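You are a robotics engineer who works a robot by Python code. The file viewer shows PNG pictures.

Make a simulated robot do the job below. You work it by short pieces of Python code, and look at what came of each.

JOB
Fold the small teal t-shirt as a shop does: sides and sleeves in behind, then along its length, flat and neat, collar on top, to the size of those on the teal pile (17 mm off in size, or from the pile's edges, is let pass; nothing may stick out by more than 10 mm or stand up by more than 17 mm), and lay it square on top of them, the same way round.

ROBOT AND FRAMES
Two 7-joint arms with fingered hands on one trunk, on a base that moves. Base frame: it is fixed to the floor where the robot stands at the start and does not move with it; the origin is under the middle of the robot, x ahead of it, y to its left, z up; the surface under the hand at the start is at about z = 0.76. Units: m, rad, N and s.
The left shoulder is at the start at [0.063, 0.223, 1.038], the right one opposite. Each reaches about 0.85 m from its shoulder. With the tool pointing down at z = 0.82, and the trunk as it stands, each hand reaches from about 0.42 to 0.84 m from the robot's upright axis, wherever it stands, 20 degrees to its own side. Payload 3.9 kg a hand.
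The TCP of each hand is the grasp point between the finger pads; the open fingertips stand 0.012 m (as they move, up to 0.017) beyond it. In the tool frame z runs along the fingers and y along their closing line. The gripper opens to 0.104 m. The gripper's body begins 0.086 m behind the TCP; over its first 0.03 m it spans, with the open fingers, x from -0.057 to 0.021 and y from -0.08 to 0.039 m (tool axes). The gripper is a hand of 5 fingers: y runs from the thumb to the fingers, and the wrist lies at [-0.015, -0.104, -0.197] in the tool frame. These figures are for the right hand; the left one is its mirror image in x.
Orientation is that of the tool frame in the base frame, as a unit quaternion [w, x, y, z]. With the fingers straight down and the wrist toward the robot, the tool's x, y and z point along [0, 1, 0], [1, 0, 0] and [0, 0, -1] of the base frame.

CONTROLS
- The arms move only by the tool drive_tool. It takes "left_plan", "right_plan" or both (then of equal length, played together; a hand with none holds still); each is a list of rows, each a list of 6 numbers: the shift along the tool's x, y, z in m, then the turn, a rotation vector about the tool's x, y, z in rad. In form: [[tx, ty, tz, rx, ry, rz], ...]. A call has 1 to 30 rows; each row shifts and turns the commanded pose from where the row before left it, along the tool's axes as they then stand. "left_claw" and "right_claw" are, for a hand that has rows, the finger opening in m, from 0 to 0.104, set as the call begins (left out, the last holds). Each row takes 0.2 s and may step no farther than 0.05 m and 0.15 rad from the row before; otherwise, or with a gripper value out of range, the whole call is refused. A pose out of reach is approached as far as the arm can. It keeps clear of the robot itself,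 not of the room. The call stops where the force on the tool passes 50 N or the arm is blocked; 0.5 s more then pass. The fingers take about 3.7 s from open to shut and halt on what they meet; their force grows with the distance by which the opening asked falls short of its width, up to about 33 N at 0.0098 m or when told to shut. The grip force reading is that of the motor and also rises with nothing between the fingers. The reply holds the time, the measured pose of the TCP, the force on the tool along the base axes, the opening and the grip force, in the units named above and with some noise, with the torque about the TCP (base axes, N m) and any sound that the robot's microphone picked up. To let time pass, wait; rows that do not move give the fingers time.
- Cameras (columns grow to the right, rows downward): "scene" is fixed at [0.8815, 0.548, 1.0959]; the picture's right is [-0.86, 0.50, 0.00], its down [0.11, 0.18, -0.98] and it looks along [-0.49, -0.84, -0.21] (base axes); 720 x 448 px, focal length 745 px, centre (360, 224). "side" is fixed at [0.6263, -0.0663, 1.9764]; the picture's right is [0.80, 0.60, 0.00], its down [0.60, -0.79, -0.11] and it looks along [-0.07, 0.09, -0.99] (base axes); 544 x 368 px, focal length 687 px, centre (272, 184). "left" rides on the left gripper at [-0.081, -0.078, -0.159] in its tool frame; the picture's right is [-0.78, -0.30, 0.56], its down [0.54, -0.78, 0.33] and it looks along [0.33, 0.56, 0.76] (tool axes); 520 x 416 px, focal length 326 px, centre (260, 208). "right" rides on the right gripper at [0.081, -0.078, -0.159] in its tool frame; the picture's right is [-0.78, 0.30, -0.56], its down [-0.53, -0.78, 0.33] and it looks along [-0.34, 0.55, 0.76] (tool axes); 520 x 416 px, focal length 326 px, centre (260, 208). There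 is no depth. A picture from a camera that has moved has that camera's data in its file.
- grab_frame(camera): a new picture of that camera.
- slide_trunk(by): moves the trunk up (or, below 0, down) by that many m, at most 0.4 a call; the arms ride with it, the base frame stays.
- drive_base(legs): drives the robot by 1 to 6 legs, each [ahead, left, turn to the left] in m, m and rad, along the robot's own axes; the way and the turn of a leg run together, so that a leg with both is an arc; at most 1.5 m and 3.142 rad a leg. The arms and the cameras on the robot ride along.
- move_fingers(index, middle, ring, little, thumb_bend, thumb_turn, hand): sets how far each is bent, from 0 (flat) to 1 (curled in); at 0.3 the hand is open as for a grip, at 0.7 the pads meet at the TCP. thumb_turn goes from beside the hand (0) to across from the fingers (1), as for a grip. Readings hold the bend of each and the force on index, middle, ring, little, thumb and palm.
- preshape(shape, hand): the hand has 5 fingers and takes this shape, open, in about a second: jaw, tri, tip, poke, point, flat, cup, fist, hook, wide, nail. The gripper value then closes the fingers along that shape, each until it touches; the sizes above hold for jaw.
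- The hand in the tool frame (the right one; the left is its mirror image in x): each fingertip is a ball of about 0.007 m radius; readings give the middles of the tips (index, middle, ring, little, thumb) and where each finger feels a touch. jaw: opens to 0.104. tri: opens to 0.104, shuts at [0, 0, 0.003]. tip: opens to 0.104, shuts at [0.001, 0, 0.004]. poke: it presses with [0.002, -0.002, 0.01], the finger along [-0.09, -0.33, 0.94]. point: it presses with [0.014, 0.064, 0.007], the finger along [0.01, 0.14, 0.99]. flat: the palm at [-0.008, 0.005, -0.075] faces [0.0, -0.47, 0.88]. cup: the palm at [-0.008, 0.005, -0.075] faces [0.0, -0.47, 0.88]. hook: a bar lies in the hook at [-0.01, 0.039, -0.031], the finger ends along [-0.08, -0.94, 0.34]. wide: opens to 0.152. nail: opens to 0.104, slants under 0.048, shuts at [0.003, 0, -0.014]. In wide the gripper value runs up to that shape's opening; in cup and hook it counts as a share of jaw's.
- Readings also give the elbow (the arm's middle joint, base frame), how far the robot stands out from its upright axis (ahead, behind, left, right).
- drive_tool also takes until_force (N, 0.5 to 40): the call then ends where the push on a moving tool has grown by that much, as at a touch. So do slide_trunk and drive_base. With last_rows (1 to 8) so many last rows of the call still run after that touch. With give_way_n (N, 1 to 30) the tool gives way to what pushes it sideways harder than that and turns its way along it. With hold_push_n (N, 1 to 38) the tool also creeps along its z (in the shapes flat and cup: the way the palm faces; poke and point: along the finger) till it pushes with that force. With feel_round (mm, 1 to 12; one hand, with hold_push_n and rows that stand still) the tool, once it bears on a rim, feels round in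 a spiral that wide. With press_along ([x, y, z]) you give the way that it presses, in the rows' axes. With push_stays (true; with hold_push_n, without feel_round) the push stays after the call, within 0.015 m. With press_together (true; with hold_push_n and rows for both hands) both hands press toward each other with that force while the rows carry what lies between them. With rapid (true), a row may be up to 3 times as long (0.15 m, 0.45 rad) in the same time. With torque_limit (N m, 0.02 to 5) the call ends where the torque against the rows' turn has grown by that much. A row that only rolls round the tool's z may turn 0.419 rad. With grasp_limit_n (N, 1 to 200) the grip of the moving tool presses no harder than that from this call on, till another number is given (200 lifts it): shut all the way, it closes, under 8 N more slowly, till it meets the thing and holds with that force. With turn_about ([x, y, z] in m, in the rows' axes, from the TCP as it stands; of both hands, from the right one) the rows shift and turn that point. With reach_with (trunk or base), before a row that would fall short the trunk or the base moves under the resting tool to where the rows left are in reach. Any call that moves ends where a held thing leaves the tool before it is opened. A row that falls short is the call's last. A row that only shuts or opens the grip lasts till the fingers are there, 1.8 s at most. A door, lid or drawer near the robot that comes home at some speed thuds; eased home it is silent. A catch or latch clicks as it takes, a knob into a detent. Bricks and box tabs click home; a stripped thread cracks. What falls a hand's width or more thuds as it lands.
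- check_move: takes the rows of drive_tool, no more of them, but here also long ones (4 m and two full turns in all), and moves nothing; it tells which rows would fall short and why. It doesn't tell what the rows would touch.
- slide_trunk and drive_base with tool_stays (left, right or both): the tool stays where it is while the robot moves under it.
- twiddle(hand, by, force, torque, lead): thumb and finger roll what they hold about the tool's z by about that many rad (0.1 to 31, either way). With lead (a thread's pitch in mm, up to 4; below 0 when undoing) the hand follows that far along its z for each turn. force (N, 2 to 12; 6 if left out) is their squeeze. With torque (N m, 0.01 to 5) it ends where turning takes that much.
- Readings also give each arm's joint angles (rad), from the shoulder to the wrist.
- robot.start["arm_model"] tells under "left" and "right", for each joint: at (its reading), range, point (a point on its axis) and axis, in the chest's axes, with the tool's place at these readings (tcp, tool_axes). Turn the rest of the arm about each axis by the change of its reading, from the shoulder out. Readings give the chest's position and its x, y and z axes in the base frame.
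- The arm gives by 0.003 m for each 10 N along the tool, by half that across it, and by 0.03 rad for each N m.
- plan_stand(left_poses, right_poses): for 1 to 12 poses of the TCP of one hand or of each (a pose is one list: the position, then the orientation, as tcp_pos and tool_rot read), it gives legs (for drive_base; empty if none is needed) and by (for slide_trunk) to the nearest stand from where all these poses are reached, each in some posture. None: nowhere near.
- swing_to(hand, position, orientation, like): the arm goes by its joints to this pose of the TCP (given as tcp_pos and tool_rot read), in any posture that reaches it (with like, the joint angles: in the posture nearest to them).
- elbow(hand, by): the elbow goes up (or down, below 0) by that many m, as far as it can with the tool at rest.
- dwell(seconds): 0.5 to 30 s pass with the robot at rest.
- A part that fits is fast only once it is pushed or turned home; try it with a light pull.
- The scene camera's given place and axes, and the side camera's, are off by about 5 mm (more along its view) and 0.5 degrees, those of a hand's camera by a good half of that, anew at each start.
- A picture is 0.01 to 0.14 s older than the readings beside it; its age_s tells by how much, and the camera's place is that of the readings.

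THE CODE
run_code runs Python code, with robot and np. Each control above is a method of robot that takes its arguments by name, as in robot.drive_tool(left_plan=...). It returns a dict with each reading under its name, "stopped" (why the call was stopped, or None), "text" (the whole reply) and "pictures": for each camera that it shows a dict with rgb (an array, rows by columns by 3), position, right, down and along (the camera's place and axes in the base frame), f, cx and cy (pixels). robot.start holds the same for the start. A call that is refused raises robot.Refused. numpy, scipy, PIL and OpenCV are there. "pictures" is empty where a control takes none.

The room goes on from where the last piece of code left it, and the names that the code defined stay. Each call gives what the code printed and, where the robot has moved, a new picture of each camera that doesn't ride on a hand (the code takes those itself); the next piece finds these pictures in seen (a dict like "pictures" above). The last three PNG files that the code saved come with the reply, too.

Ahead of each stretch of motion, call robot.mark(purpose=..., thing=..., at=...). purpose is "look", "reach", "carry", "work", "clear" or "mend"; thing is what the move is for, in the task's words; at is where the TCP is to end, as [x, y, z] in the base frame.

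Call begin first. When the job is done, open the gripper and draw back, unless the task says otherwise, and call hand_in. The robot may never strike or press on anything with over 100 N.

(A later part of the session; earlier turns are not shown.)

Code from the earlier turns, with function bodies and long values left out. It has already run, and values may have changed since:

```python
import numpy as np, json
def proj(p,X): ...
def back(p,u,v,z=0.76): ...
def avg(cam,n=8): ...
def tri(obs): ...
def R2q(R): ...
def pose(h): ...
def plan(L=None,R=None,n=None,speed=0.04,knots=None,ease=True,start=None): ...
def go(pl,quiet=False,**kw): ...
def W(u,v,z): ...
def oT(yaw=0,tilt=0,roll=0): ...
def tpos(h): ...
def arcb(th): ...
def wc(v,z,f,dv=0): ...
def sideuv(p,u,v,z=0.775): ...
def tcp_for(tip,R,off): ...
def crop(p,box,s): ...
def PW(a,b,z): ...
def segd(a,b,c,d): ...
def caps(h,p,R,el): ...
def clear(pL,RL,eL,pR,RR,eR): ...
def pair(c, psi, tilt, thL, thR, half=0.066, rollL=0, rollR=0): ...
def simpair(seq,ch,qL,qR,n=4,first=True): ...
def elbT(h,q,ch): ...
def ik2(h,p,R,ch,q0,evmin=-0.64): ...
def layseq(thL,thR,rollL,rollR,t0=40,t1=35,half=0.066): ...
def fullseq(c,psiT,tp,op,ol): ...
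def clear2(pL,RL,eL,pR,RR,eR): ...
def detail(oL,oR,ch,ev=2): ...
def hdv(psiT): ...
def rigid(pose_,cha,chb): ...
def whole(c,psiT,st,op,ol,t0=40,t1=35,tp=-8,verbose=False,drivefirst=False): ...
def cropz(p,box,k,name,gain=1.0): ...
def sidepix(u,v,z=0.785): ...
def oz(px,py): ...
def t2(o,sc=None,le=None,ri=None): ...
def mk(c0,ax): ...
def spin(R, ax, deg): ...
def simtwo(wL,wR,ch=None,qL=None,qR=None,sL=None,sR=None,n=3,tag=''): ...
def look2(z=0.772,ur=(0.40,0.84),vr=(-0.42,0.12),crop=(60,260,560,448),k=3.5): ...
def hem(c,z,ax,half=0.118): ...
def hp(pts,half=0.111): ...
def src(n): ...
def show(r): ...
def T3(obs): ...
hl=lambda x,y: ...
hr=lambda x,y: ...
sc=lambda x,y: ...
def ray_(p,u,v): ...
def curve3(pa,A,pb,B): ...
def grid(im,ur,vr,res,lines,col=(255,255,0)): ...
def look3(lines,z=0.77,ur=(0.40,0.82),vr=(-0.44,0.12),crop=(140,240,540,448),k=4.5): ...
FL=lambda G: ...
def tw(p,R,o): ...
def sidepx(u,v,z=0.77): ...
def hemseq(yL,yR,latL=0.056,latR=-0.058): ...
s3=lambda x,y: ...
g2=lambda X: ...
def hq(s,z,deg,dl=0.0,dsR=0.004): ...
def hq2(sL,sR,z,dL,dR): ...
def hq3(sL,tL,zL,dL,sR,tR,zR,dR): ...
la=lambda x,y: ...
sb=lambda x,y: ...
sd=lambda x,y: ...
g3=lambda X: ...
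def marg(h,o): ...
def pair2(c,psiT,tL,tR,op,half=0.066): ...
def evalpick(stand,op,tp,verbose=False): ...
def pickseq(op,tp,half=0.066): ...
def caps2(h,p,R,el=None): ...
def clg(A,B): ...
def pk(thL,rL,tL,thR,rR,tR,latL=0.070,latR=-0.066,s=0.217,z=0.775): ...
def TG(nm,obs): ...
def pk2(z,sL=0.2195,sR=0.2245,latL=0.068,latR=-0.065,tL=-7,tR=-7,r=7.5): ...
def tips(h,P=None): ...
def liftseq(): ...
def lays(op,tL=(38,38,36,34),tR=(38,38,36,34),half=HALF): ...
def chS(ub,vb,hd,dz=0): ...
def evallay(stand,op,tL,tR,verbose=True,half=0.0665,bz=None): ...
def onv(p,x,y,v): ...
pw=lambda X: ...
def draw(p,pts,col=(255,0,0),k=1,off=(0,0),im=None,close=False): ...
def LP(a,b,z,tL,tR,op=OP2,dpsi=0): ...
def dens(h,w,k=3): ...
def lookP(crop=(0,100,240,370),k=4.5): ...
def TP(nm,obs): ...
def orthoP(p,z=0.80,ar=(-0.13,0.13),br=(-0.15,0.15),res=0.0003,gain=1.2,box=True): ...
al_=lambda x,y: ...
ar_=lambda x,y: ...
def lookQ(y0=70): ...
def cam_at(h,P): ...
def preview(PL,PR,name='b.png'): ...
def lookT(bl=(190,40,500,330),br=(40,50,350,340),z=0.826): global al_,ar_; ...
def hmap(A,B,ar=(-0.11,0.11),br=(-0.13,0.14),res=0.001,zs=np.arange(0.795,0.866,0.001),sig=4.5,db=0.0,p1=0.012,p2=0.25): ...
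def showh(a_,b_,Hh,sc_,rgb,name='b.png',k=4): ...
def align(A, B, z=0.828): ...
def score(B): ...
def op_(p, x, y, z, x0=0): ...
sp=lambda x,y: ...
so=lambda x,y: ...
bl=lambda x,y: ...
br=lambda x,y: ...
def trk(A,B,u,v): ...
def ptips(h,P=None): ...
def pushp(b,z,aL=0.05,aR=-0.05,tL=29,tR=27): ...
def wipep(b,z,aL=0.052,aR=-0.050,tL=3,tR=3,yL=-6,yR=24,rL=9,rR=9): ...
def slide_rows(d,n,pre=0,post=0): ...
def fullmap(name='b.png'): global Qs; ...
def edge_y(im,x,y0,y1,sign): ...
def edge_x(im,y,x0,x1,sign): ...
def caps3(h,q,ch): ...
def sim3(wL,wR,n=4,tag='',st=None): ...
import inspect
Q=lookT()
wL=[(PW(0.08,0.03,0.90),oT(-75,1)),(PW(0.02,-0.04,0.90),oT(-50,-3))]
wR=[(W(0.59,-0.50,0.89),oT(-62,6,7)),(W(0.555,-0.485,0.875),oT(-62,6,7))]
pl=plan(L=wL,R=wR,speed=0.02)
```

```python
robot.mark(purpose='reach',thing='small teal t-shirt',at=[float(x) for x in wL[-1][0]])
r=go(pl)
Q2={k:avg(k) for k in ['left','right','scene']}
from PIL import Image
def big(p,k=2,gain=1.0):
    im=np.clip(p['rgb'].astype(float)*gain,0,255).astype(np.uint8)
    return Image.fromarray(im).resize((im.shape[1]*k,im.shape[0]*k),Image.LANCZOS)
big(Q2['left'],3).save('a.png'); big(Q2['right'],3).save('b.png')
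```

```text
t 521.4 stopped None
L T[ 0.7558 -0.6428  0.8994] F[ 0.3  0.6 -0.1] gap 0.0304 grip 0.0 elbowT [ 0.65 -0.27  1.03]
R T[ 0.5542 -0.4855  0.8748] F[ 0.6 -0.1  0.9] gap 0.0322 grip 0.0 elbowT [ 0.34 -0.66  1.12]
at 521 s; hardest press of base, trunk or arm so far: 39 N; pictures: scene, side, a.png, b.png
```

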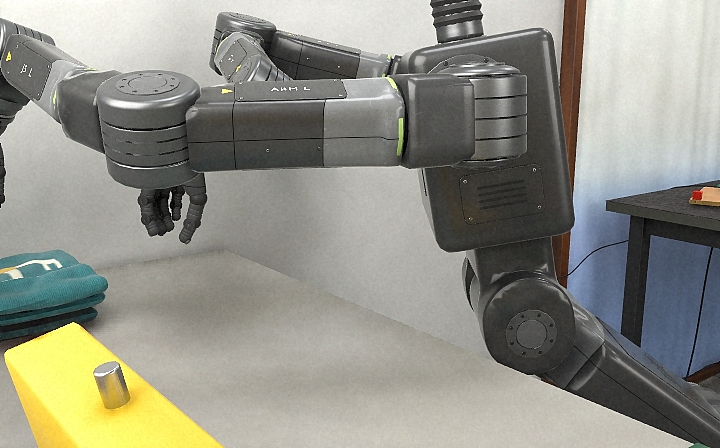

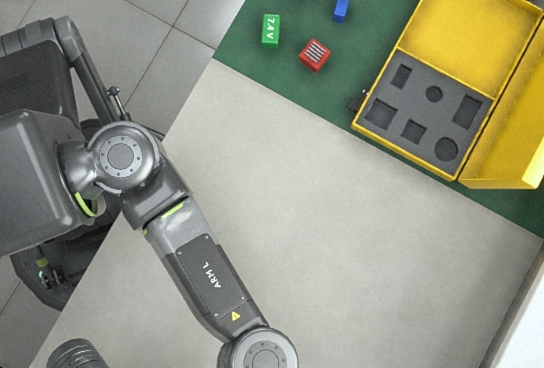

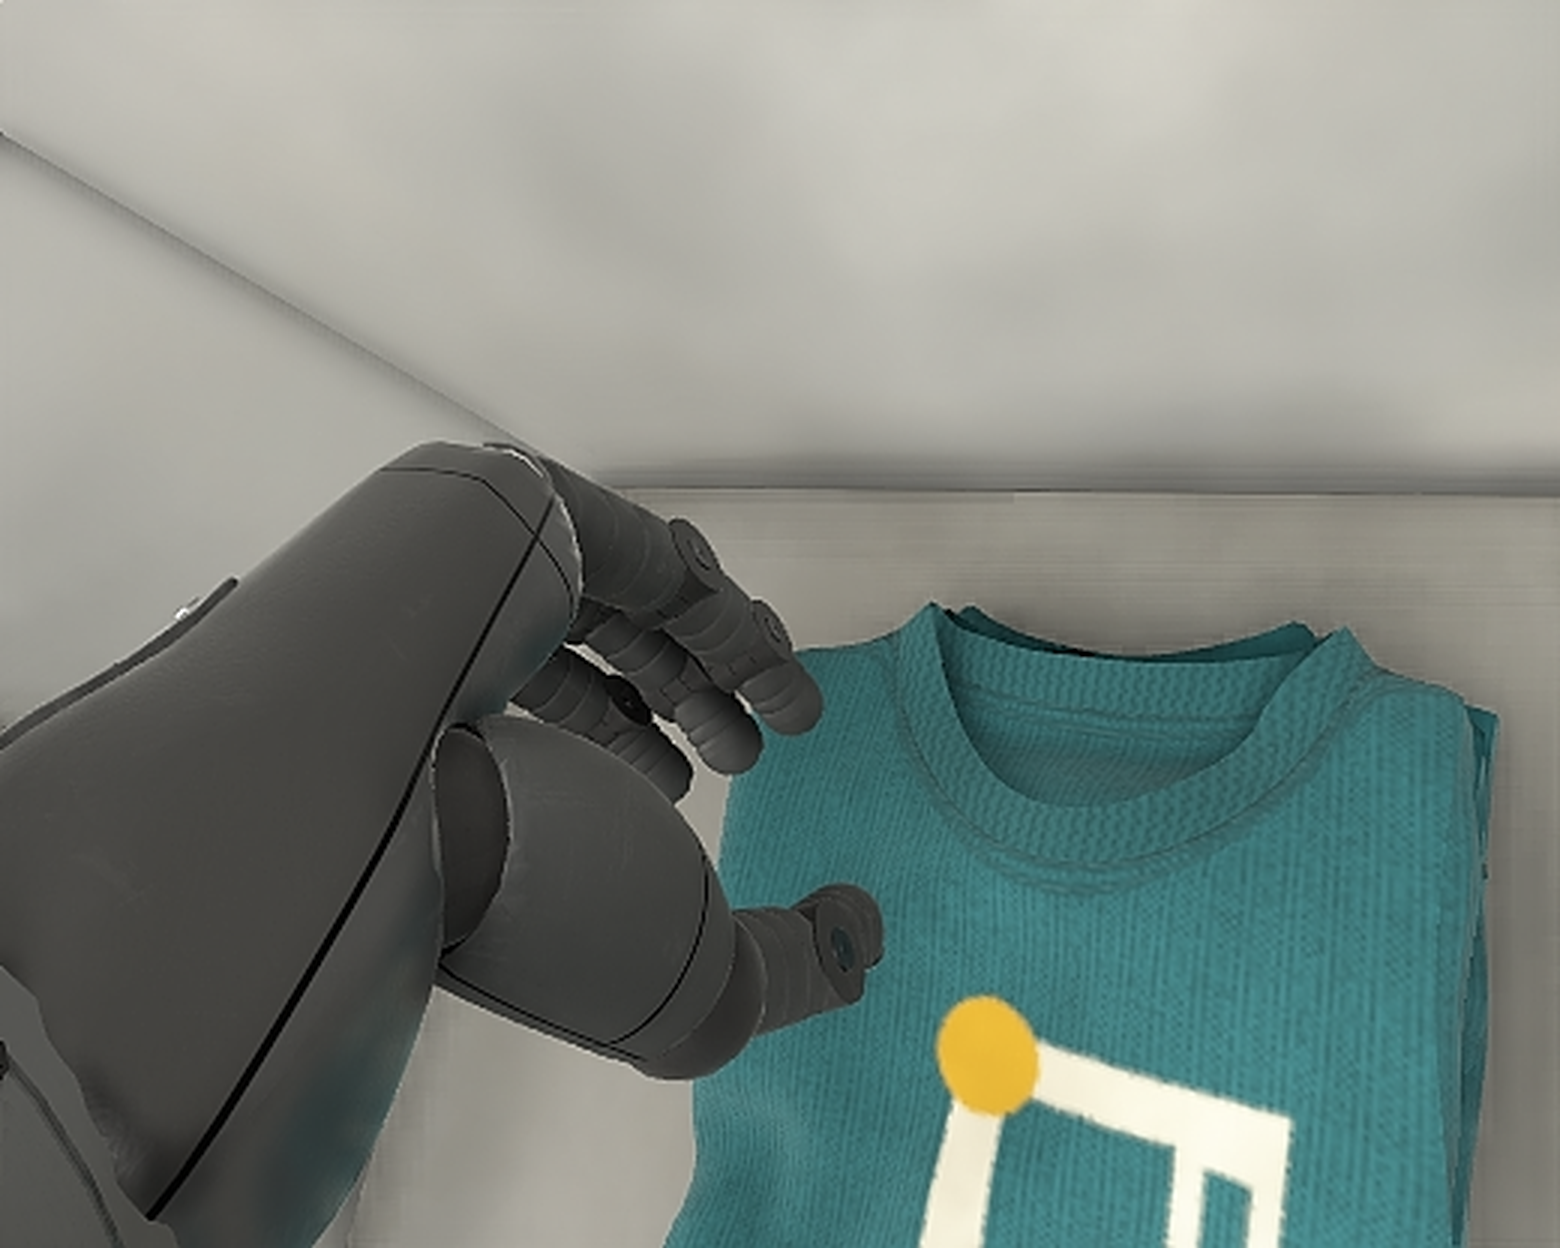

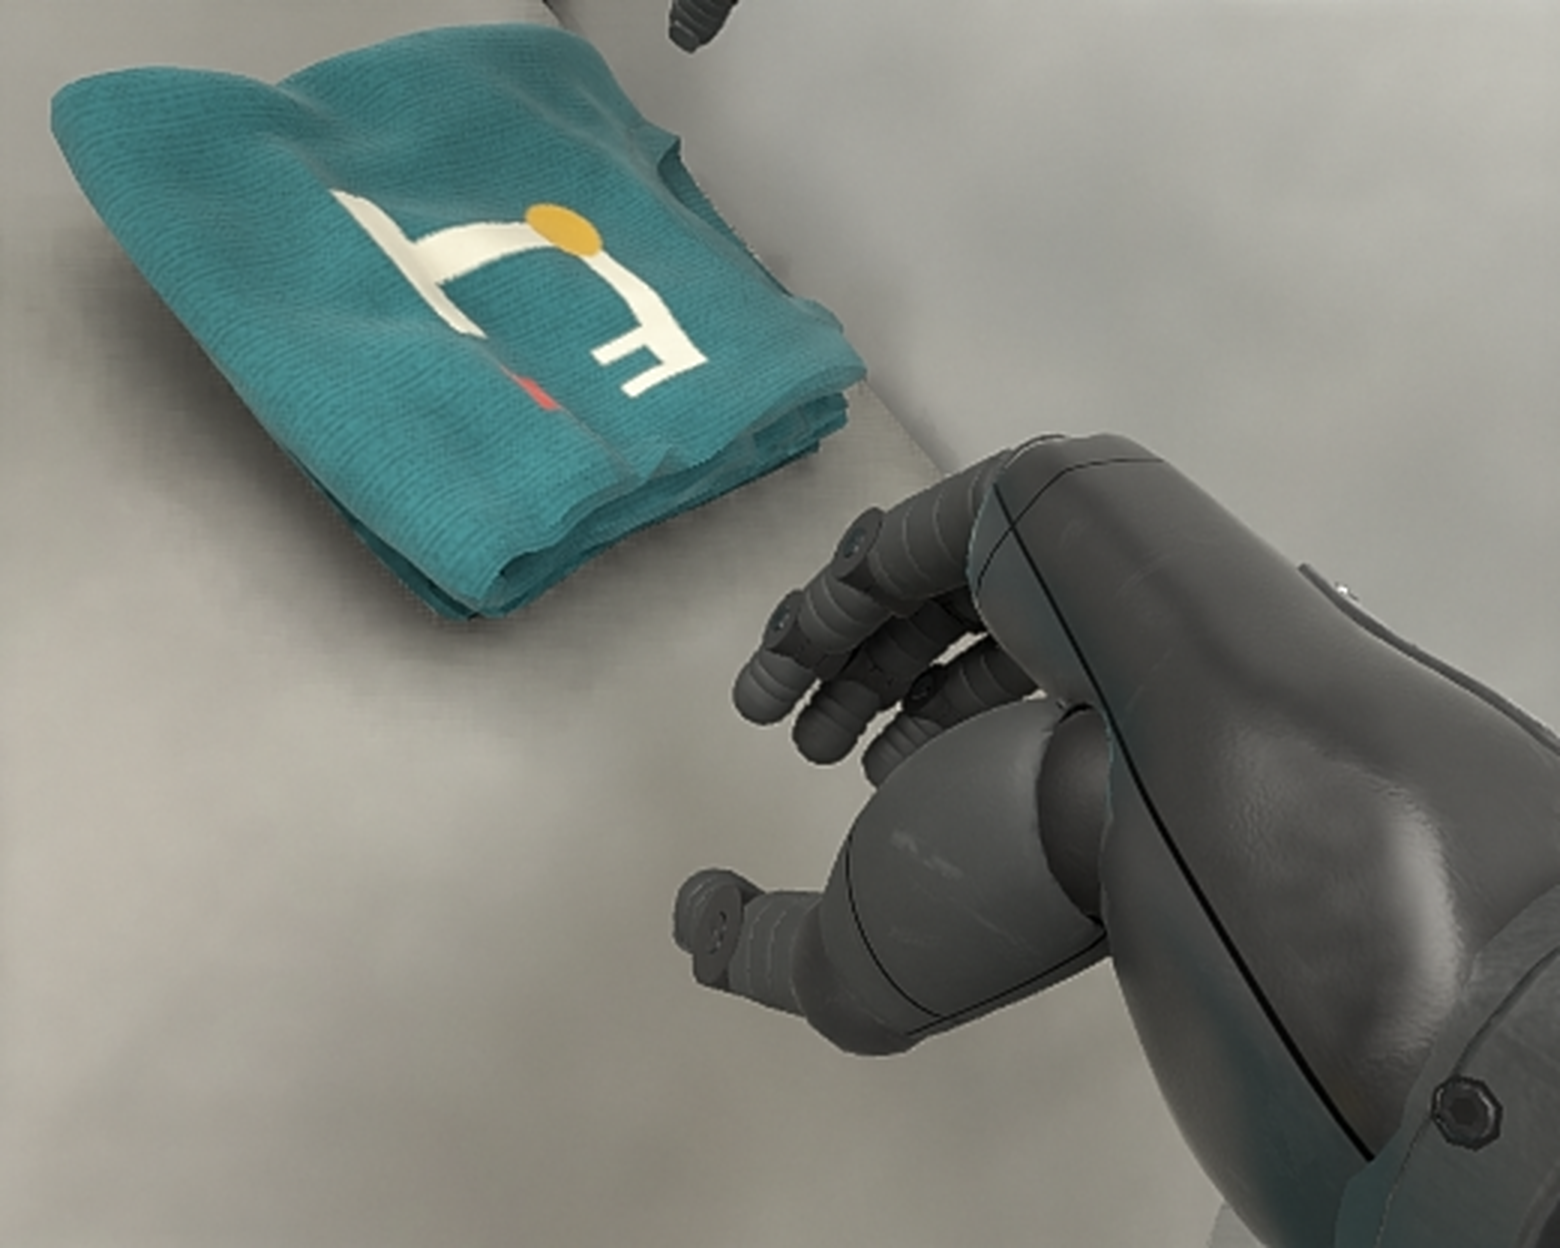

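```python
cropz(Q2['left'],(250,185,515,300),7,'a.png',1.3)
cropz(Q2['right'],(150,20,300,215),8,'b.png',1.3)
cropz(Q['left'],(215,55,395,200),9,'c.png',1.1)
for k in ['left','right']:
    print(k,pw(Q2[k]['position']),pw(Q[k]['position']))
```

```text
left [-0.08475255 -0.03125568  1.0617    ] [0.08590995 0.17217001 1.0686    ]
right [-0.1500169   0.24304491  1.0329    ] [-0.08293969  0.20957886  1.058     ]
at 521 s; hardest press of base, trunk or arm so far: 39 N; pictures: a.png, b.png, c.png
```

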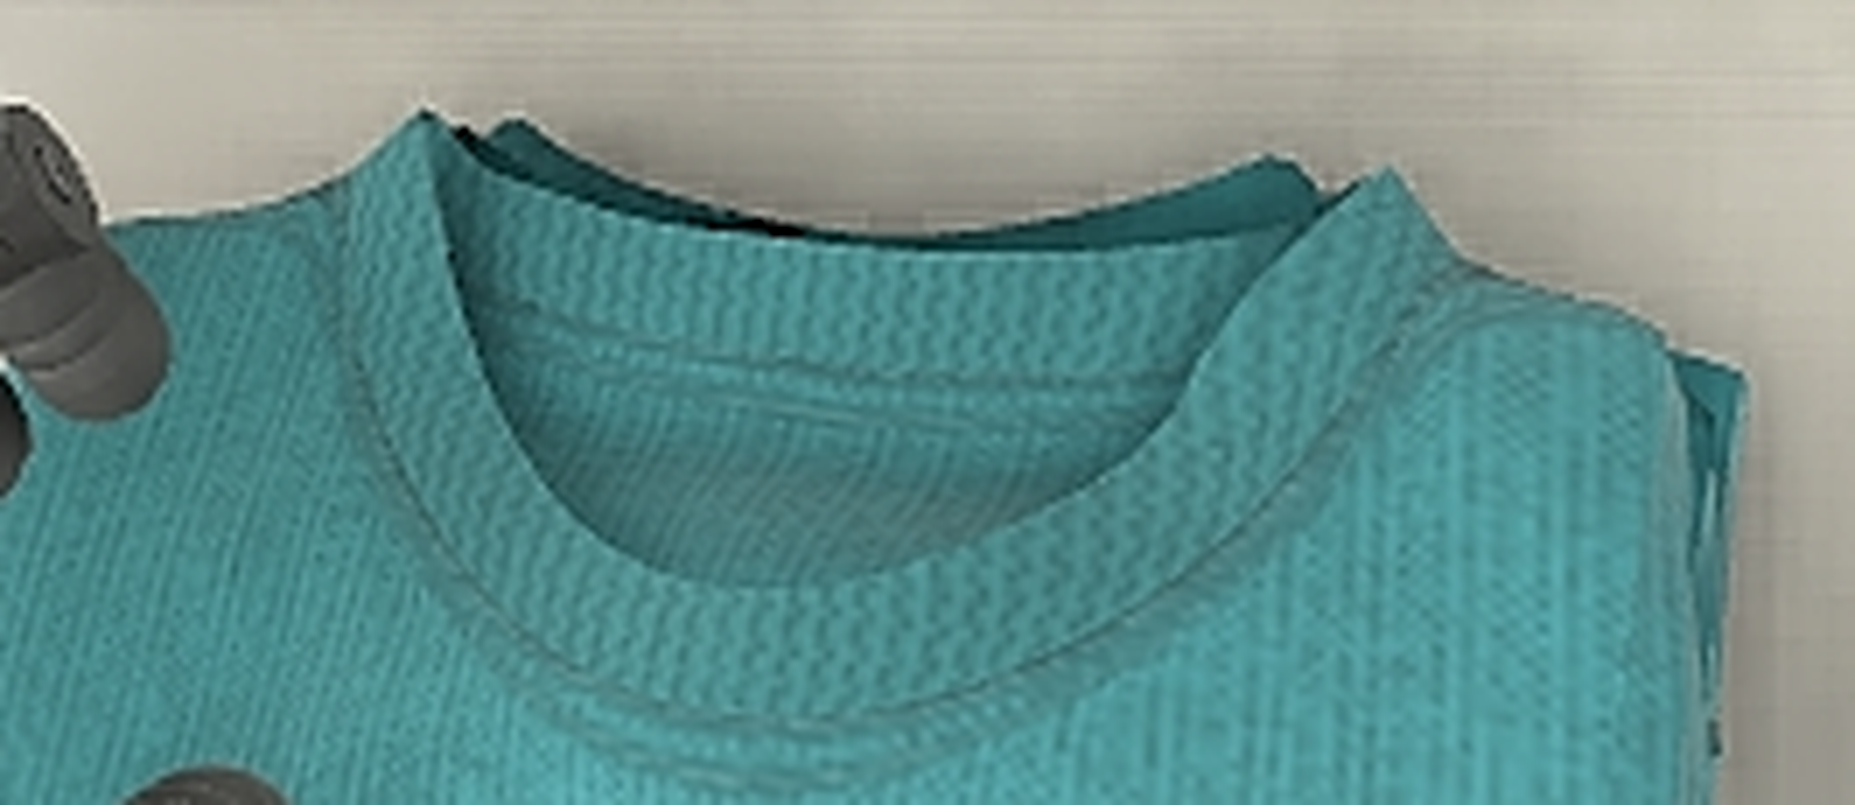

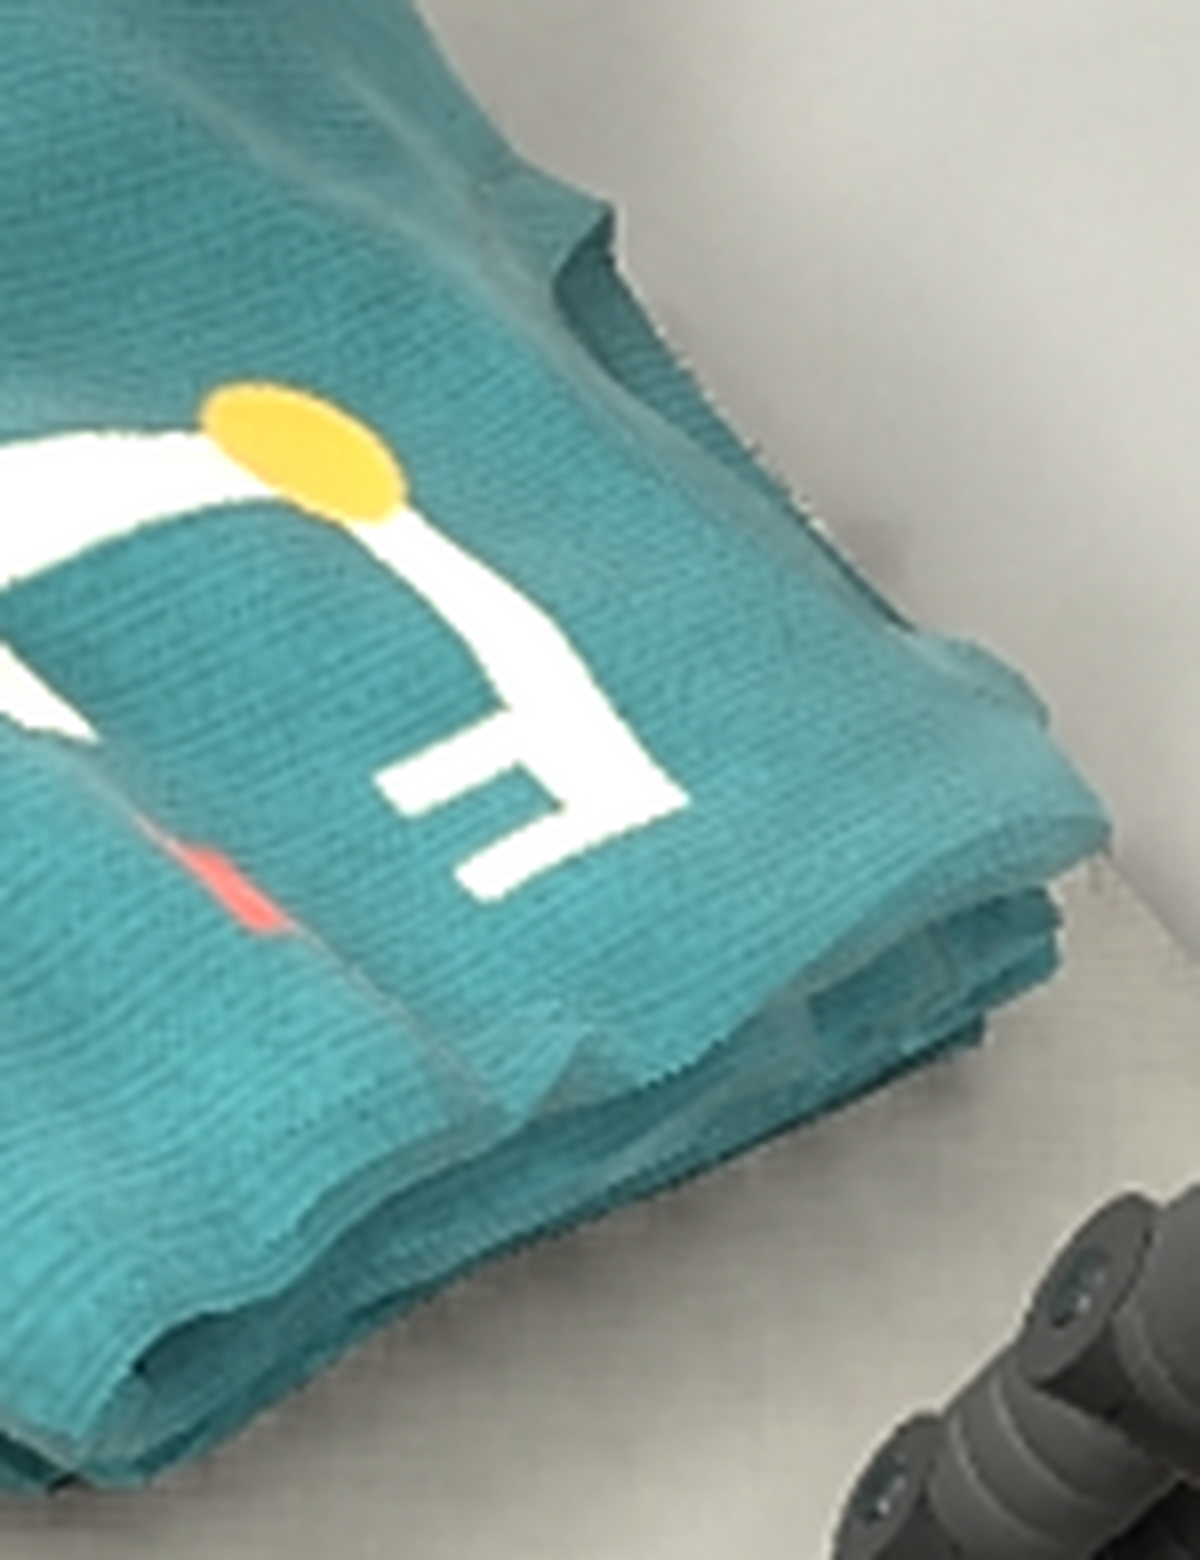

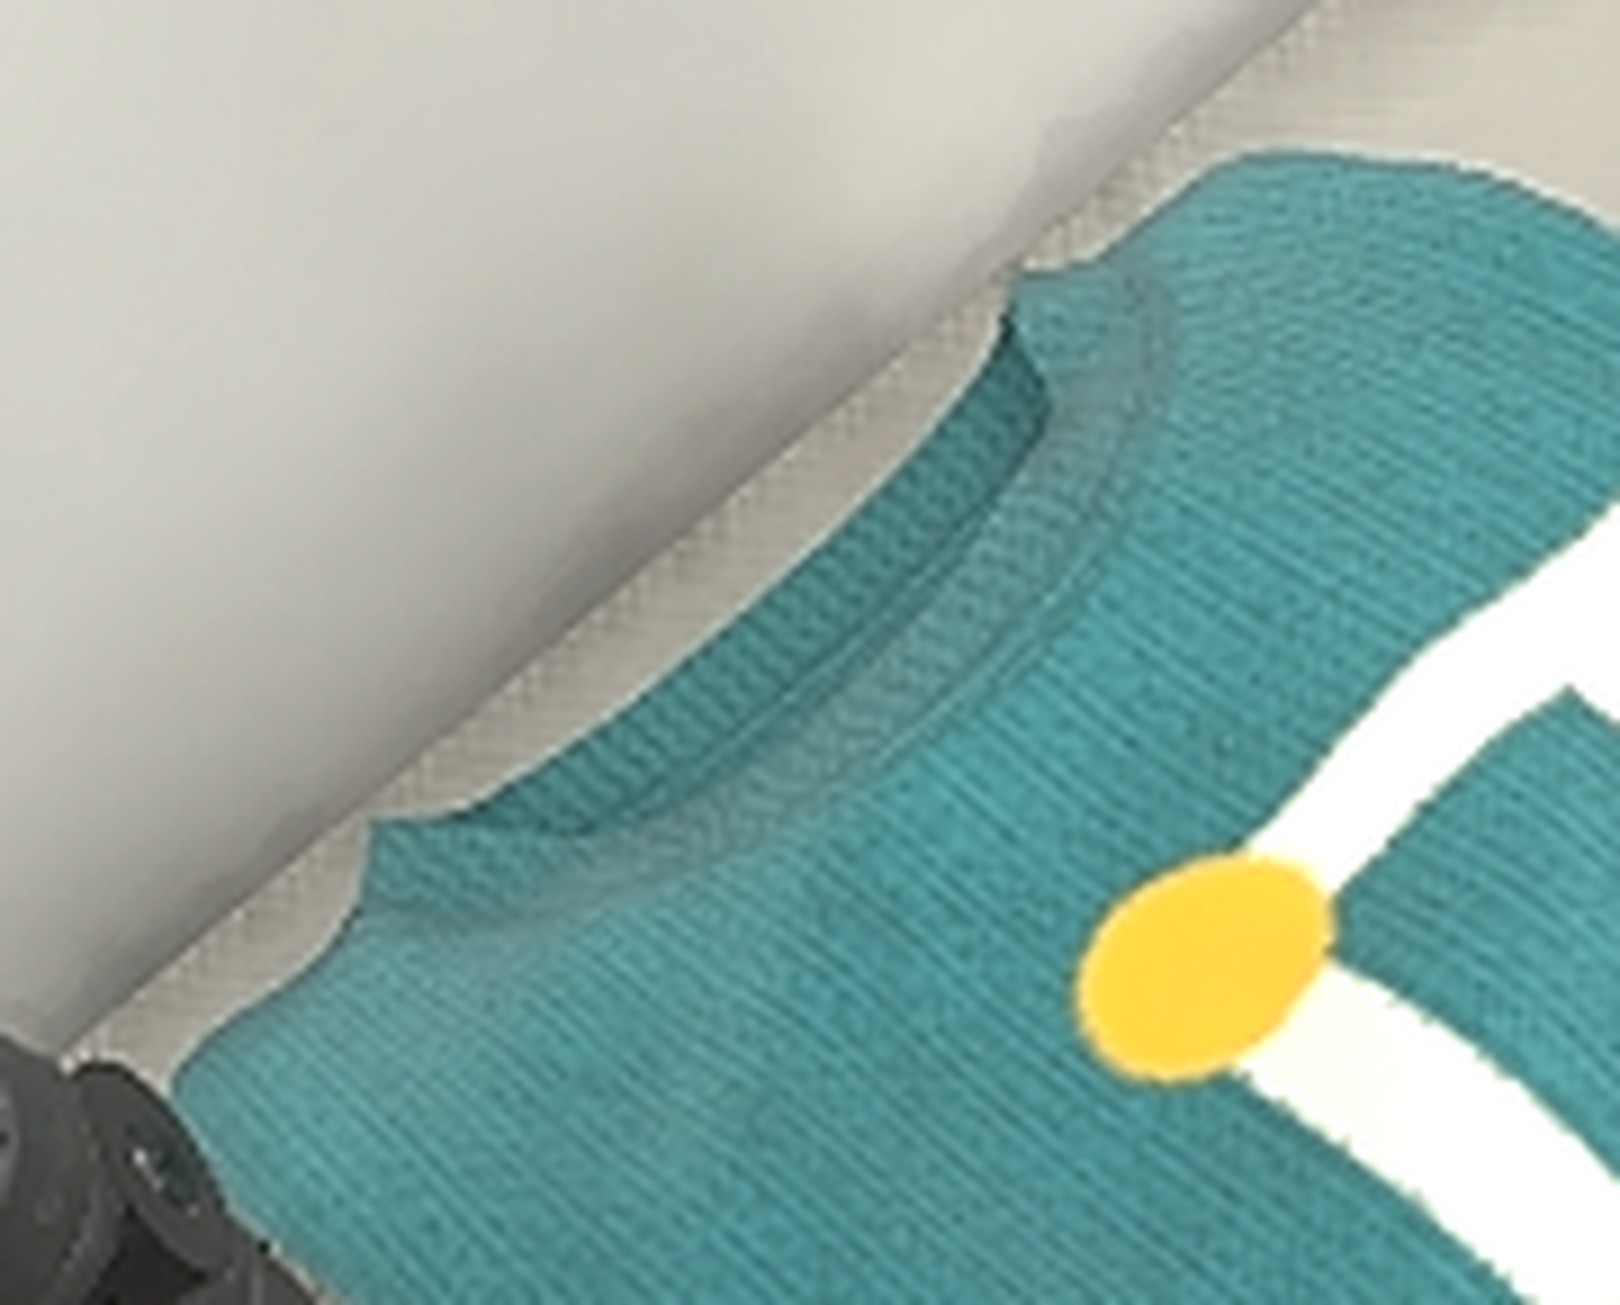

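```python
def px(box,k,x,y): return (box[0]+(x+0.5)/k-0.5, box[1]+(y+0.5)/k-0.5)
A=lambda x,y:px((250,185),7,x,y); Bq=lambda x,y:px((150,20),8,x,y); C=lambda x,y:px((215,55),9,x,y)
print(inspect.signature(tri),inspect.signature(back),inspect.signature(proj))
try:
    TP('far tip',[(Q2['left'],A(425,110)),(Q['left'],C(372,820))])
except Exception as e: print('err',e)
```

```text
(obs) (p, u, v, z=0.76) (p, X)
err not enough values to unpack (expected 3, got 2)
at 521 s; hardest press of base, trunk or arm so far: 39 N; pictures: none, as the robot has not moved
```

```python
def T2(nm,*obs): 
    return TP(nm,[(p,uv[0],uv[1]) for p,uv in obs])
T2('far tip',(Q2['left'],A(425,110)),(Q['left'],C(372,820)))
T2('far tip3',(Q2['left'],A(425,110)),(Q['left'],C(372,820)),(Q2['right'],Bq(612,205)))
T2('near tip',(Q2['left'],A(1392,168)),(Q['left'],C(1022,272)))
for nm,xy,z in [('pile far tip',(515,118),0.797),('pile near tip',(1270,155),0.797),('pile near corner',(1747,375),0.797),('near shoulder',(1668,345),0.82),('hem corner?',(1715,400),0.808),('back neck',(950,250),0.812),('front neck',(760,588),0.826)]:
    print(nm,np.round(pw(back(Q2['left'],*A(*xy),z)),4))
```

```text
far tip pile [ 0.0468 -0.1126  0.8068] [[-1.1, -1.1], [1.2, 0.2]]
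far tip3 pile [ 0.0472 -0.1124  0.8066] [[-1.4, -0.8], [1.2, 0.5], [0.6, 0.1]]
near tip pile [-0.0622 -0.1084  0.8058] [[-1.1, -0.9], [0.8, -0.1]]
pile far tip [ 0.0374 -0.1138  0.797 ]
pile near tip [-0.0507 -0.1115  0.797 ]
pile near corner [-0.0928 -0.0907  0.797 ]
near shoulder [-0.0864 -0.0878  0.82  ]
hem corner? [-0.0901 -0.0857  0.808 ]
back neck [-0.0224 -0.0952  0.812 ]
front neck [-0.0108 -0.0549  0.826 ]
at 521 s; hardest press of base, trunk or arm so far: 39 N; pictures: none, as the robot has not moved
```

```python
import cv2
from scipy.ndimage import gaussian_filter, map_coordinates
res=0.0005
aa=np.arange(0.10,-0.10,-res); bb=np.arange(-0.125,0.135,res)
AA,BB=np.meshgrid(aa,bb)
P0=np.array(PW(0,0,0.0)); 
pa3=np.array(PW(1,0,0.0))-P0; pb3=np.array(PW(0,1,0.0))-P0
def warp(p,Z,ch=None):
    X=P0+AA[...,None]*pa3+BB[...,None]*pb3; X=X.copy(); X[...,2]=Z
    d=X-np.array(p['position'])
    zc=d@np.array(p['along']); u=p['cx']+p['f']*(d@np.array(p['right']))/zc; v=p['cy']+p['f']*(d@np.array(p['down']))/zc
    return u.astype(np.float32),v.astype(np.float32)
# compare with proj
u,v=warp(Q2['left'],0.82); print(u[100,100],v[100,100],proj(Q2['left'],PW(aa[100],bb[100],0.82)))
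def prep(p):
    im=p['rgb'].astype(np.float32)
    g=np.log(im.mean(2)+5)
    hp=gaussian_filter(g,0.6)-gaussian_filter(g,3.0)
    R_,G_,B_=im[...,0],im[...,1],im[...,2]
    teal=(G_>R_*1.2)&(B_>R_*1.2)
    prn=(im.max(2)>215)&(cv2.dilate(teal.astype(np.uint8),np.ones((15,15),np.uint8))>0)
    m=cv2.morphologyEx((teal).astype(np.uint8),cv2.MORPH_CLOSE,np.ones((31,31),np.uint8))
    return hp.astype(np.float32),m.astype(np.float32)
views={'L1':Q['left'],'R1':Q['right'],'L2':Q2['left'],'R2':Q2['right']}
pre={k:prep(p) for k,p in views.items()}
zs=np.arange(0.804,0.848,0.0005)
def sweep(k1,k2,sig=7,db=0.0):
    out=[]
    for z in zs:
        I=[];M=[]
        for k in (k1,k2):
            u,v=warp(views[k],z)
            I.append(np.clip(cv2.remap(pre[k][0],u,v,cv2.INTER_CUBIC),-0.08,0.08)); M.append(cv2.remap(pre[k][1],u,v,cv2.INTER_LINEAR))
        m=(M[0]>0.99)&(M[1]>0.99)
        a_,b_=I[0]*m,I[1]*m
        G=lambda x:cv2.GaussianBlur(x.astype(np.float32),(0,0),sig)
        out.append(G(a_*b_)/np.sqrt(G(a_*a_)*G(b_*b_)+1e-10)*m)
    return np.array(out)
vols={pq:sweep(*pq) for pq in [('L1','R1'),('L1','L2'),('R1','L2'),('L1','R2'),('R2','L2')]}
import matplotlib
```

```text
292.3898 236.21852 [292.38981621 236.21852045]
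Traceback (most recent call last):
  File "code245", line 40, in <module>
    import matplotlib
ModuleNotFoundError: No module named 'matplotlib'
at 521 s; hardest press of base, trunk or arm so far: 39 N; pictures: none, as the robot has not moved
```

```python
def hshow(V,thr=0.35,lo=0.812,hi=0.842):
    z=zs[V.argmax(0)]; c=V.max(0)
    im=cv2.applyColorMap(np.clip((z-lo)/(hi-lo)*255,0,255).astype(np.uint8),cv2.COLORMAP_JET)[...,::-1].copy()
    im[c<thr]=60
    return im,z,c
ims=[]
for k,V in vols.items():
    im,z,c=hshow(V); cv2.putText(im,'%s-%s'%k,(5,15),0,0.5,(255,255,255),1); ims.append(im)
Vs=sum(np.clip(V,0,1)**2 for V in vols.values())
im,zall,call=hshow(Vs,0.25); ims.append(im)
Image.fromarray(np.vstack([np.hstack(ims[:3]),np.hstack(ims[3:])])).save('a.png')
print('      '+' '.join('%4d'%round(a*1000) for a in aa[20::20]))
for j in range(20,len(bb),20):
    print('%5d '%round(bb[j]*1000)+' '.join(('%4d'%round((zall[j,i]-0.8)*1000)) if call[j,i]>0.25 else '   .' for i in range(20,len(aa),20)))
```

```text
90   80   70   60   50   40   30   20   10    0  -10  -20  -30  -40  -50  -60  -70  -80  -90
 -115    .    .    .    .    .    .    .    .    .    .    .    .    .    .    .    .    .    .    .
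 -105    .    4    .    .    4    .    .    .    .    .    .    .    .    .    4    .    .    .    .
  -95    .   12    9   10   21   12    8    5    4    5    5    4    4    .    4    .    8    7    .
  -85    .   20    .    .   15   12   11   15   10    6    6    7    .   14   10   18    .   14    9
  -75   24    .    .    .   21    5   11   15    4   15   18    .   17   16    .   19    .   19    .
  -65   27   37   15   43   18    .   18   16   15   15   24   23   23   22    .    .    .   22    4
  -55   28    .   39    .    .   25   25   28   21   20   24   27   27    .   29    .   38    .   17
  -45   24   18    .    .    .    .    .   36    .   25   27    .    .   14   14    6   42    .   18
  -35   26   39   47   29   29    .   30   30   31   31   31   32   25   22   14    5   45    .   29
  -25   32    .    7   27   26    .   30   28   28   12   10    .   33   14   21   31   44    .   30
  -15    5    6   28    .    .   24    .    .   23   26   21   24    4   22   21   31   46    .   18
   -5   24    .   35   35    .    .    .   24   25   25   27   30   32   31   30   30   44    .   17
    5   16    .   35   34    .    .   25   24   24   28   27   30   31   30   29   29   30    .    8
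   15   18    .   34   33   32    .   24   24   25   28   28   30   30   27   27   29    .    .    .
   25   15    6   30   31   30    .   24   28   27   30   28   30   25   25   27   28   44    .    .
   35   13    9   38    .   28    .   24   29   29   31   30   37   24   22   25   25    .   16    .
   45    6   23   36   22   24   24   42   29   29   29   27    .   21   20   21   22    .    .    .
   55    6   17   34   24   24   25   25   28   28   25   23   23    .   20   22   26    .   19    .
   65   14   22    .   24   10   28   26   28   27   25   25   27    .   29   32   33   34   22    .
   75   11   19    .   25    .   28   29   29   29   29   28   28    .   34   33    .   33    .    .
   85   20    .   26   23    .   21    .    .    .    .    .   32   32    .    .    .    .    .    .
   95   19    .   25    .   20   20   20   20   20    .    .    .    .   26   24   23   24    .    .
  105    .    .    .    .   20   20   20   20   20    .    .    .   25   25   25   24    .    .    .
  115    .    .    .    .    .    .    .    .    .    .    .    .    .    .    .    .    .    .    .
  125    .    .    .    .    .    .    .    .    .    .    .    .    .    .    .    .    .    .    .
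at 521 s; hardest press of base, trunk or arm so far: 39 N; pictures: a.png
```

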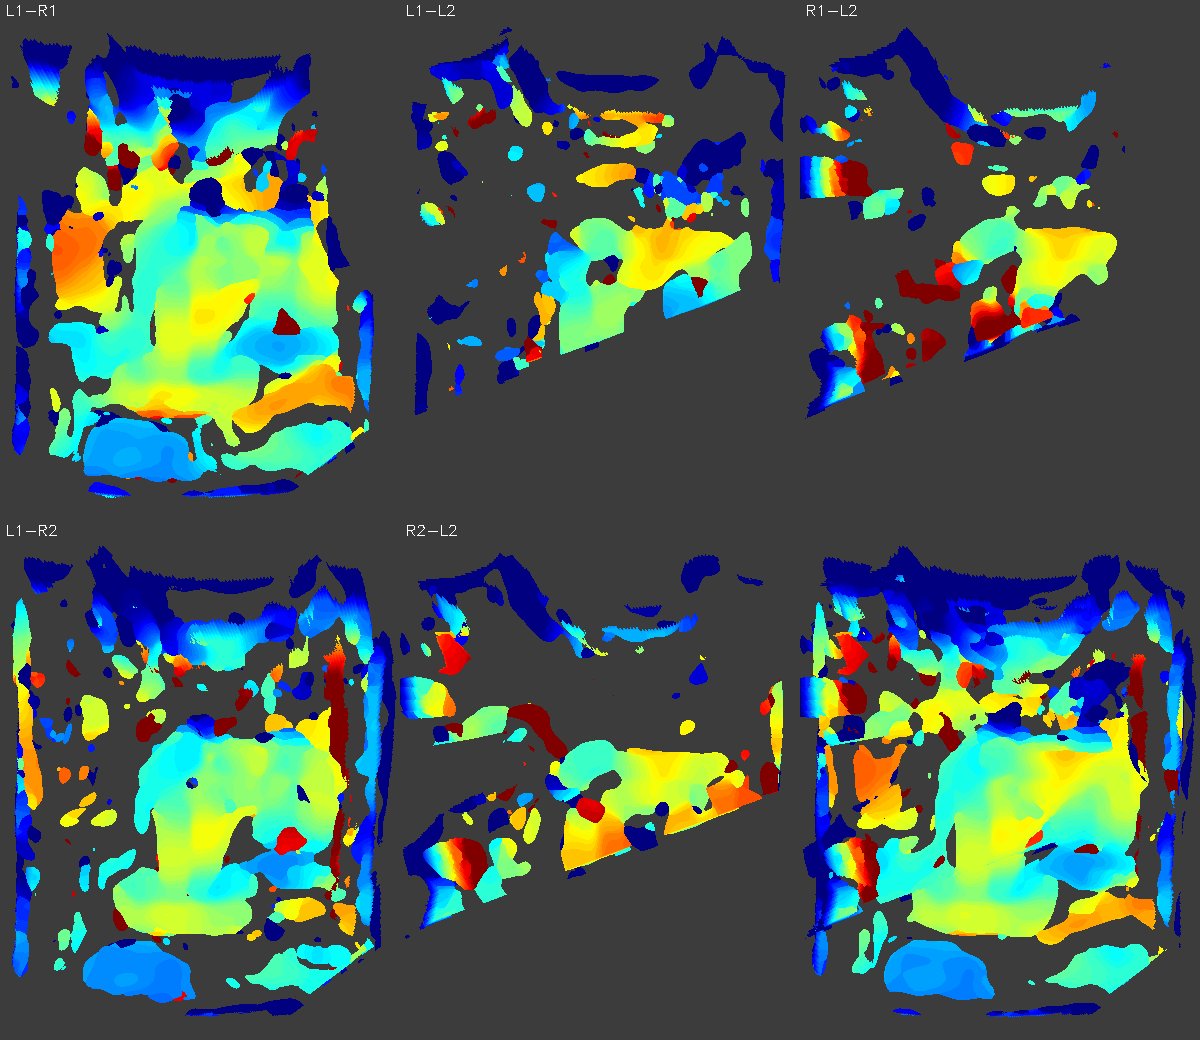

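```python
robot.mark(purpose='work',thing='small teal t-shirt',at=[float(x) for x in PW(0.045,0.065,0.77)])
r=robot.preshape(shape='flat',hand='left')
print(r['text'])
print([k for k in r.keys()])
```

```text
time: 522.3
left_tcp_pos: [0.8283, -0.5462, 0.8995]
left_tool_rot: [-0.025, 0.917, 0.398, -0.013]
left_wrist_force: [0.3, 0.7, -0.3]
left_moment: [-0.13, 0.01, -0.03]
left_finger_gap: 0.0959
left_gripper_force: 0.1
left_shape: flat
left_bend: [0.04, 0.05, 0.03, 0.12, 0.34, 0.17]
left_finger forces: [0.0, 0.0, 0.0, 0.1, 0.1, 0.1]
left_fingertips: [[-0.0117, 0.0926, -0.0207], [0.0116, 0.1001, -0.0121], [0.0316, 0.0941, -0.0198], [0.0529, 0.0692, -0.03], [-0.0461, 0.0529, -0.0448]]
left_joint angles: [1.702, 0.25, -1.241, 1.079, 1.049, -1.328, 0.59]
left_elbow: [0.682, -0.188, 1.032]
right_tcp_pos: [0.6093, -0.4143, 0.8749]
right_tool_rot: [0.032, 0.95, 0.302, 0.071]
right_wrist_force: [0.6, 0.0, 0.7]
right_moment: [0.06, 0.13, -0.01]
right_finger_gap: 0.0322
right_gripper_force: 0.0
right_shape: jaw
right_bend: [0.58, 0.58, 0.58, 0.58, 0.58, 1.0]
right_finger forces: [0.0, 0.0, 0.0, 0.0, 0.1, 0.1]
right_fingertips: [[0.006, 0.023, 0.004], [-0.0106, 0.0226, 0.0041], [-0.0269, 0.0235, 0.0005], [-0.0437, 0.0256, -0.0125], [0.0004, -0.0242, 0.0038]]
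right_joint angles: [1.998, 0.047, -1.714, 1.972, 1.126, -1.796, 2.334]
right_elbow: [0.417, -0.617, 1.12]
trunk travel left (down, up): [-0.167, 0.225]
robot x, y, heading: [0.2062, -0.2336, -0.544]
stands out: [0.8, 0.43, 0.36, 0.28]
chest position: [0.2281, -0.2451, 1.0481]
chest axes: [[0.8399, -0.5115, -0.1817], [0.52, 0.8541, -0.0006], [0.1555, -0.094, 0.9834]]
hardest press of base, trunk or arm so far: 39 N
stops so far: 1
['stopped', 'text', 'time', 'left_tcp_pos', 'left_tool_rot', 'left_wrist_force', 'left_moment', 'left_finger_gap', 'left_gripper_force', 'left_shape', 'left_bend', 'left_finger forces', 'left_fingertips', 'left_joint angles', 'left_elbow', 'right_tcp_pos', 'right_tool_rot', 'right_wrist_force', 'right_moment', 'right_finger_gap', 'right_gripper_force', 'right_shape', 'right_bend', 'right_finger forces', 'right_fingertips', 'right_joint angles', 'right_elbow', 'trunk travel left (down, up)', 'robot x, y, heading', 'stands out', 'chest position', 'chest axes', 'hardest press of base, trunk or arm so far', 'stops so far', 'pictures']
at 522 s; hardest press of base, trunk or arm so far: 39 N; pictures: scene, side
```

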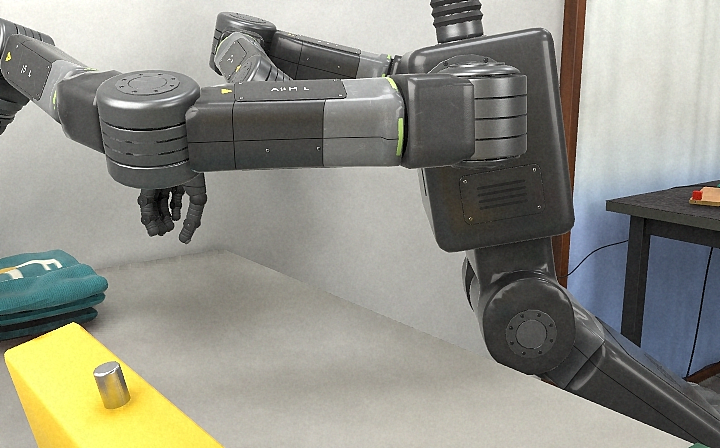

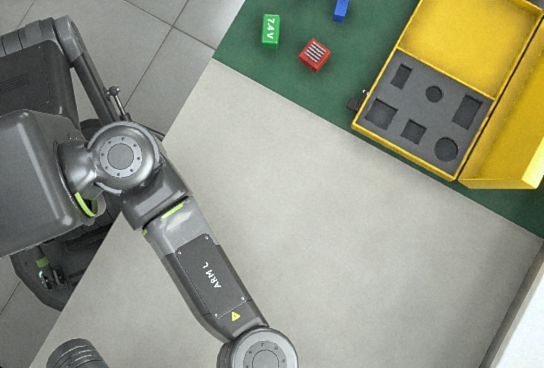

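```python
MID=np.array([0.0116,0.1001,-0.0121])
def FP(a,b,z,yaw=-80,t=24,roll=0):
    R=oT(yaw,t,roll)
    return (np.array(PW(a,b,z))-R.apply(MID),R)
FT=np.array(r['left_fingertips'])
def ftips(P): return np.round(np.array([pw(P[0]+P[1].apply(x)) for x in FT]),3).tolist()
print(ftips(pose('left')))
print(ftips(FP(0.058,-0.022,0.818)))
w1=[FP(0.066,-0.075,0.895,-66,11),FP(0.058,-0.024,0.86,-80,24),FP(0.058,-0.022,0.842,-80,24),FP(0.058,-0.022,0.818,-80,24)]
PR=pose('right')
sim3(w1,[PR]*len(w1))
w2=w1+[FP(0.058,-0.022,0.86),FP(-0.035,-0.03,0.86,-88),FP(-0.035,-0.03,0.818,-88),FP(-0.035,-0.03,0.86,-88),FP(-0.05,0.065,0.86,-100),FP(-0.05,0.065,0.818,-100),FP(-0.05,0.065,0.86,-100)]
sim3(w2,[PR]*len(w2))
for P in w2[3::3]: print(ftips(P), np.round(pw(cam_at('left',P)['position']),3))
```

```text
[[0.066, -0.123, 0.915], [0.089, -0.115, 0.906], [0.102, -0.099, 0.914], [0.105, -0.066, 0.925], [0.016, -0.112, 0.941]]
[[0.034, -0.014, 0.823], [0.058, -0.022, 0.818], [0.077, -0.011, 0.823], [0.096, 0.018, 0.822], [-0.005, 0.028, 0.829]]
 cl 0.042 fore cam at 0 
     l err 0.000 minmargin j2 0.74 q4min 1.21 elb zmin 0.925 (u 0.67) v[-0.24,-0.07] [ 1.2  0.8 -1.2  1.6  1.3 -0.5 -0.1] [ 0.67 -0.07  0.92] 
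     r err 0.000 minmargin j6 0.22 q4min 1.97 elb zmin 1.118 (u 0.34) v[-0.66,-0.66] [ 2.   0.  -1.7  2.   1.1 -1.8  2.3] [ 0.34 -0.66  1.12]
 cl 0.031 cam fing at 27 
     l err 0.000 minmargin j4 0.66 q4min 1.21 elb zmin 0.918 (u 0.66) v[-0.24,0.01] [ 1.2  1.1 -1.1  1.9  1.9 -0.6 -0.7] [0.65 0.01 0.95] 
     r err 0.000 minmargin j6 0.22 q4min 1.97 elb zmin 1.118 (u 0.34) v[-0.66,-0.66] [ 2.   0.  -1.7  2.   1.1 -1.8  2.3] [ 0.34 -0.66  1.12]
[[0.034, -0.014, 0.823], [0.058, -0.022, 0.818], [0.077, -0.011, 0.823], [0.096, 0.018, 0.822], [-0.005, 0.028, 0.829]] [0.193 0.277 0.856]
[[-0.058, -0.019, 0.823], [-0.035, -0.03, 0.818], [-0.015, -0.022, 0.823], [0.008, 0.004, 0.822], [-0.09, 0.029, 0.829]] [0.14  0.247 0.856]
[[-0.07, 0.081, 0.823], [-0.05, 0.065, 0.818], [-0.028, 0.068, 0.823], [-0.001, 0.089, 0.822], [-0.092, 0.134, 0.829]] [0.179 0.299 0.856]
at 522 s; hardest press of base, trunk or arm so far: 39 N; pictures: none, as the robot has not moved
```

```python
print(pw(cam_at('left',pose('left'))['position']), pw(Q2['left']['position']))
for P in w2[3::3]:
    print(np.round(pw(P[0]),3), np.round(pw(P[0]+P[1].apply([-0.081,-0.078,-0.159])),3), np.round(pw(P[0]+P[1].apply([0.015,-0.104,-0.197])),3), np.round(pw(cam_at('left',P)['position']),3))
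```

```text
[0.08590995 0.17217001 1.0686    ] [-0.08475255 -0.03125568  1.0617    ]
[0.038 0.063 0.766] [-0.057  0.19   0.88 ] [0.035 0.239 0.904] [0.193 0.277 0.856]
[-0.043  0.057  0.766] [-0.119  0.196  0.88 ] [-0.022  0.231  0.904] [0.14  0.247 0.856]
[-0.04   0.152  0.766] [-0.085  0.303  0.88 ] [0.017 0.318 0.904] [0.179 0.299 0.856]
at 522 s; hardest press of base, trunk or arm so far: 39 N; pictures: none, as the robot has not moved
```

```python
robot.mark(purpose='work',thing='small teal t-shirt',at=[float(x) for x in w1[-1][0]])
w1=[FP(0.066,-0.072,0.893,-66,11),FP(0.058,-0.028,0.862,-79,23),FP(0.058,-0.024,0.842,-80,24),FP(0.058,-0.024,0.819,-80,24)]
pl=plan(L=w1,knots=[4,8,10,14])
print(np.round(np.array(pl['left_plan']),3))
print(robot.check_move(**pl)['text'][:300])
```

```text
Traceback (most recent call last):
  File "code250", line 3, in <module>
    pl=plan(L=w1,knots=[4,8,10,14])
  File "code4", line 35, in plan
    p0,Ra=start.get(h) or pose(h); out[h+'_plan']=rows_from(p0,Ra,path(p0,Ra,w,k,ease,knots))
                                                                  ~~~~^^^^^^^^^^^^^^^^^^^^^^
  File "code4", line 22, in path
    f=PchipInterpolator(knots,ps) ; sl=Slerp(knots,Rs)
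ValueError: The length of `y` along `axis`=0 doesn't match the length of `x`
at 522 s; hardest press of base, trunk or arm so far: 39 N; pictures: none, as the robot has not moved
```

```python
pl=plan(L=w1,n=14,knots=np.array([0,4,8,10.5,14])/14,ease=False)
print(np.round(np.array(pl['left_plan']),3))
def trace(h,rows):
    p,R=pose(h); out=[]
    for r_ in rows:
        p=p+R.apply(r_[:3]); R=R*type(R).from_rotvec(r_[3:]); out.append((p,R))
    return out
for P in trace('left',pl['left_plan']): print(ftips(P)[1],ftips(P)[4])
print(robot.check_move(**pl)['text'][:300])
```

```text
[[ 0.008 -0.012  0.009 -0.062 -0.004  0.07 ]
 [ 0.007 -0.012  0.009 -0.062 -0.004  0.07 ]
 [ 0.007 -0.012  0.009 -0.062 -0.004  0.07 ]
 [ 0.007 -0.012  0.009 -0.062 -0.004  0.07 ]
 [ 0.007 -0.013  0.01  -0.052 -0.017  0.054]
 [ 0.008 -0.014  0.01  -0.052 -0.017  0.054]
 [ 0.006 -0.013  0.01  -0.052 -0.017  0.054]
 [ 0.003 -0.009  0.009 -0.052 -0.017  0.054]
 [ 0.001 -0.005  0.008 -0.007 -0.003  0.006]
 [ 0.001 -0.004  0.007 -0.007 -0.003  0.006]
 [ 0.    -0.003  0.007 -0.003 -0.001  0.003]
 [-0.    -0.003  0.006  0.     0.     0.   ]
 [-0.    -0.003  0.006  0.     0.     0.   ]
 [-0.    -0.002  0.005  0.     0.     0.   ]]
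[0.083, -0.104, 0.904] [0.009, -0.094, 0.937]
[0.077, -0.093, 0.901] [0.003, -0.077, 0.931]
[0.071, -0.083, 0.897] [-0.002, -0.059, 0.924]
[0.066, -0.072, 0.893] [-0.006, -0.042, 0.916]
[0.064, -0.06, 0.886] [-0.007, -0.024, 0.906]
[0.063, -0.046, 0.877] [-0.006, -0.006, 0.895]
[0.061, -0.035, 0.869] [-0.005, 0.01, 0.884]
[0.058, -0.028, 0.862] [-0.006, 0.021, 0.874]
[0.058, -0.026, 0.853] [-0.005, 0.024, 0.864]
[0.058, -0.024, 0.846] [-0.005, 0.026, 0.856]
[0.058, -0.024, 0.838] [-0.005, 0.026, 0.849]
[0.058, -0.024, 0.831] [-0.005, 0.026, 0.842]
[0.058, -0.024, 0.825] [-0.005, 0.026, 0.835]
[0.058, -0.024, 0.819] [-0.005, 0.026, 0.83]
every row is in reach
left fingertips at the last pose, as now bent (base frame): [[0.838, -0.52, 0.825], [0.861, -0.523, 0.821], [0.879, -0.509, 0.825], [0.891, -0.477, 0.824], [0.79, -0.486, 0.83]]
at 522 s; hardest press of base, trunk or arm so far: 39 N; pictures: scene, side
```

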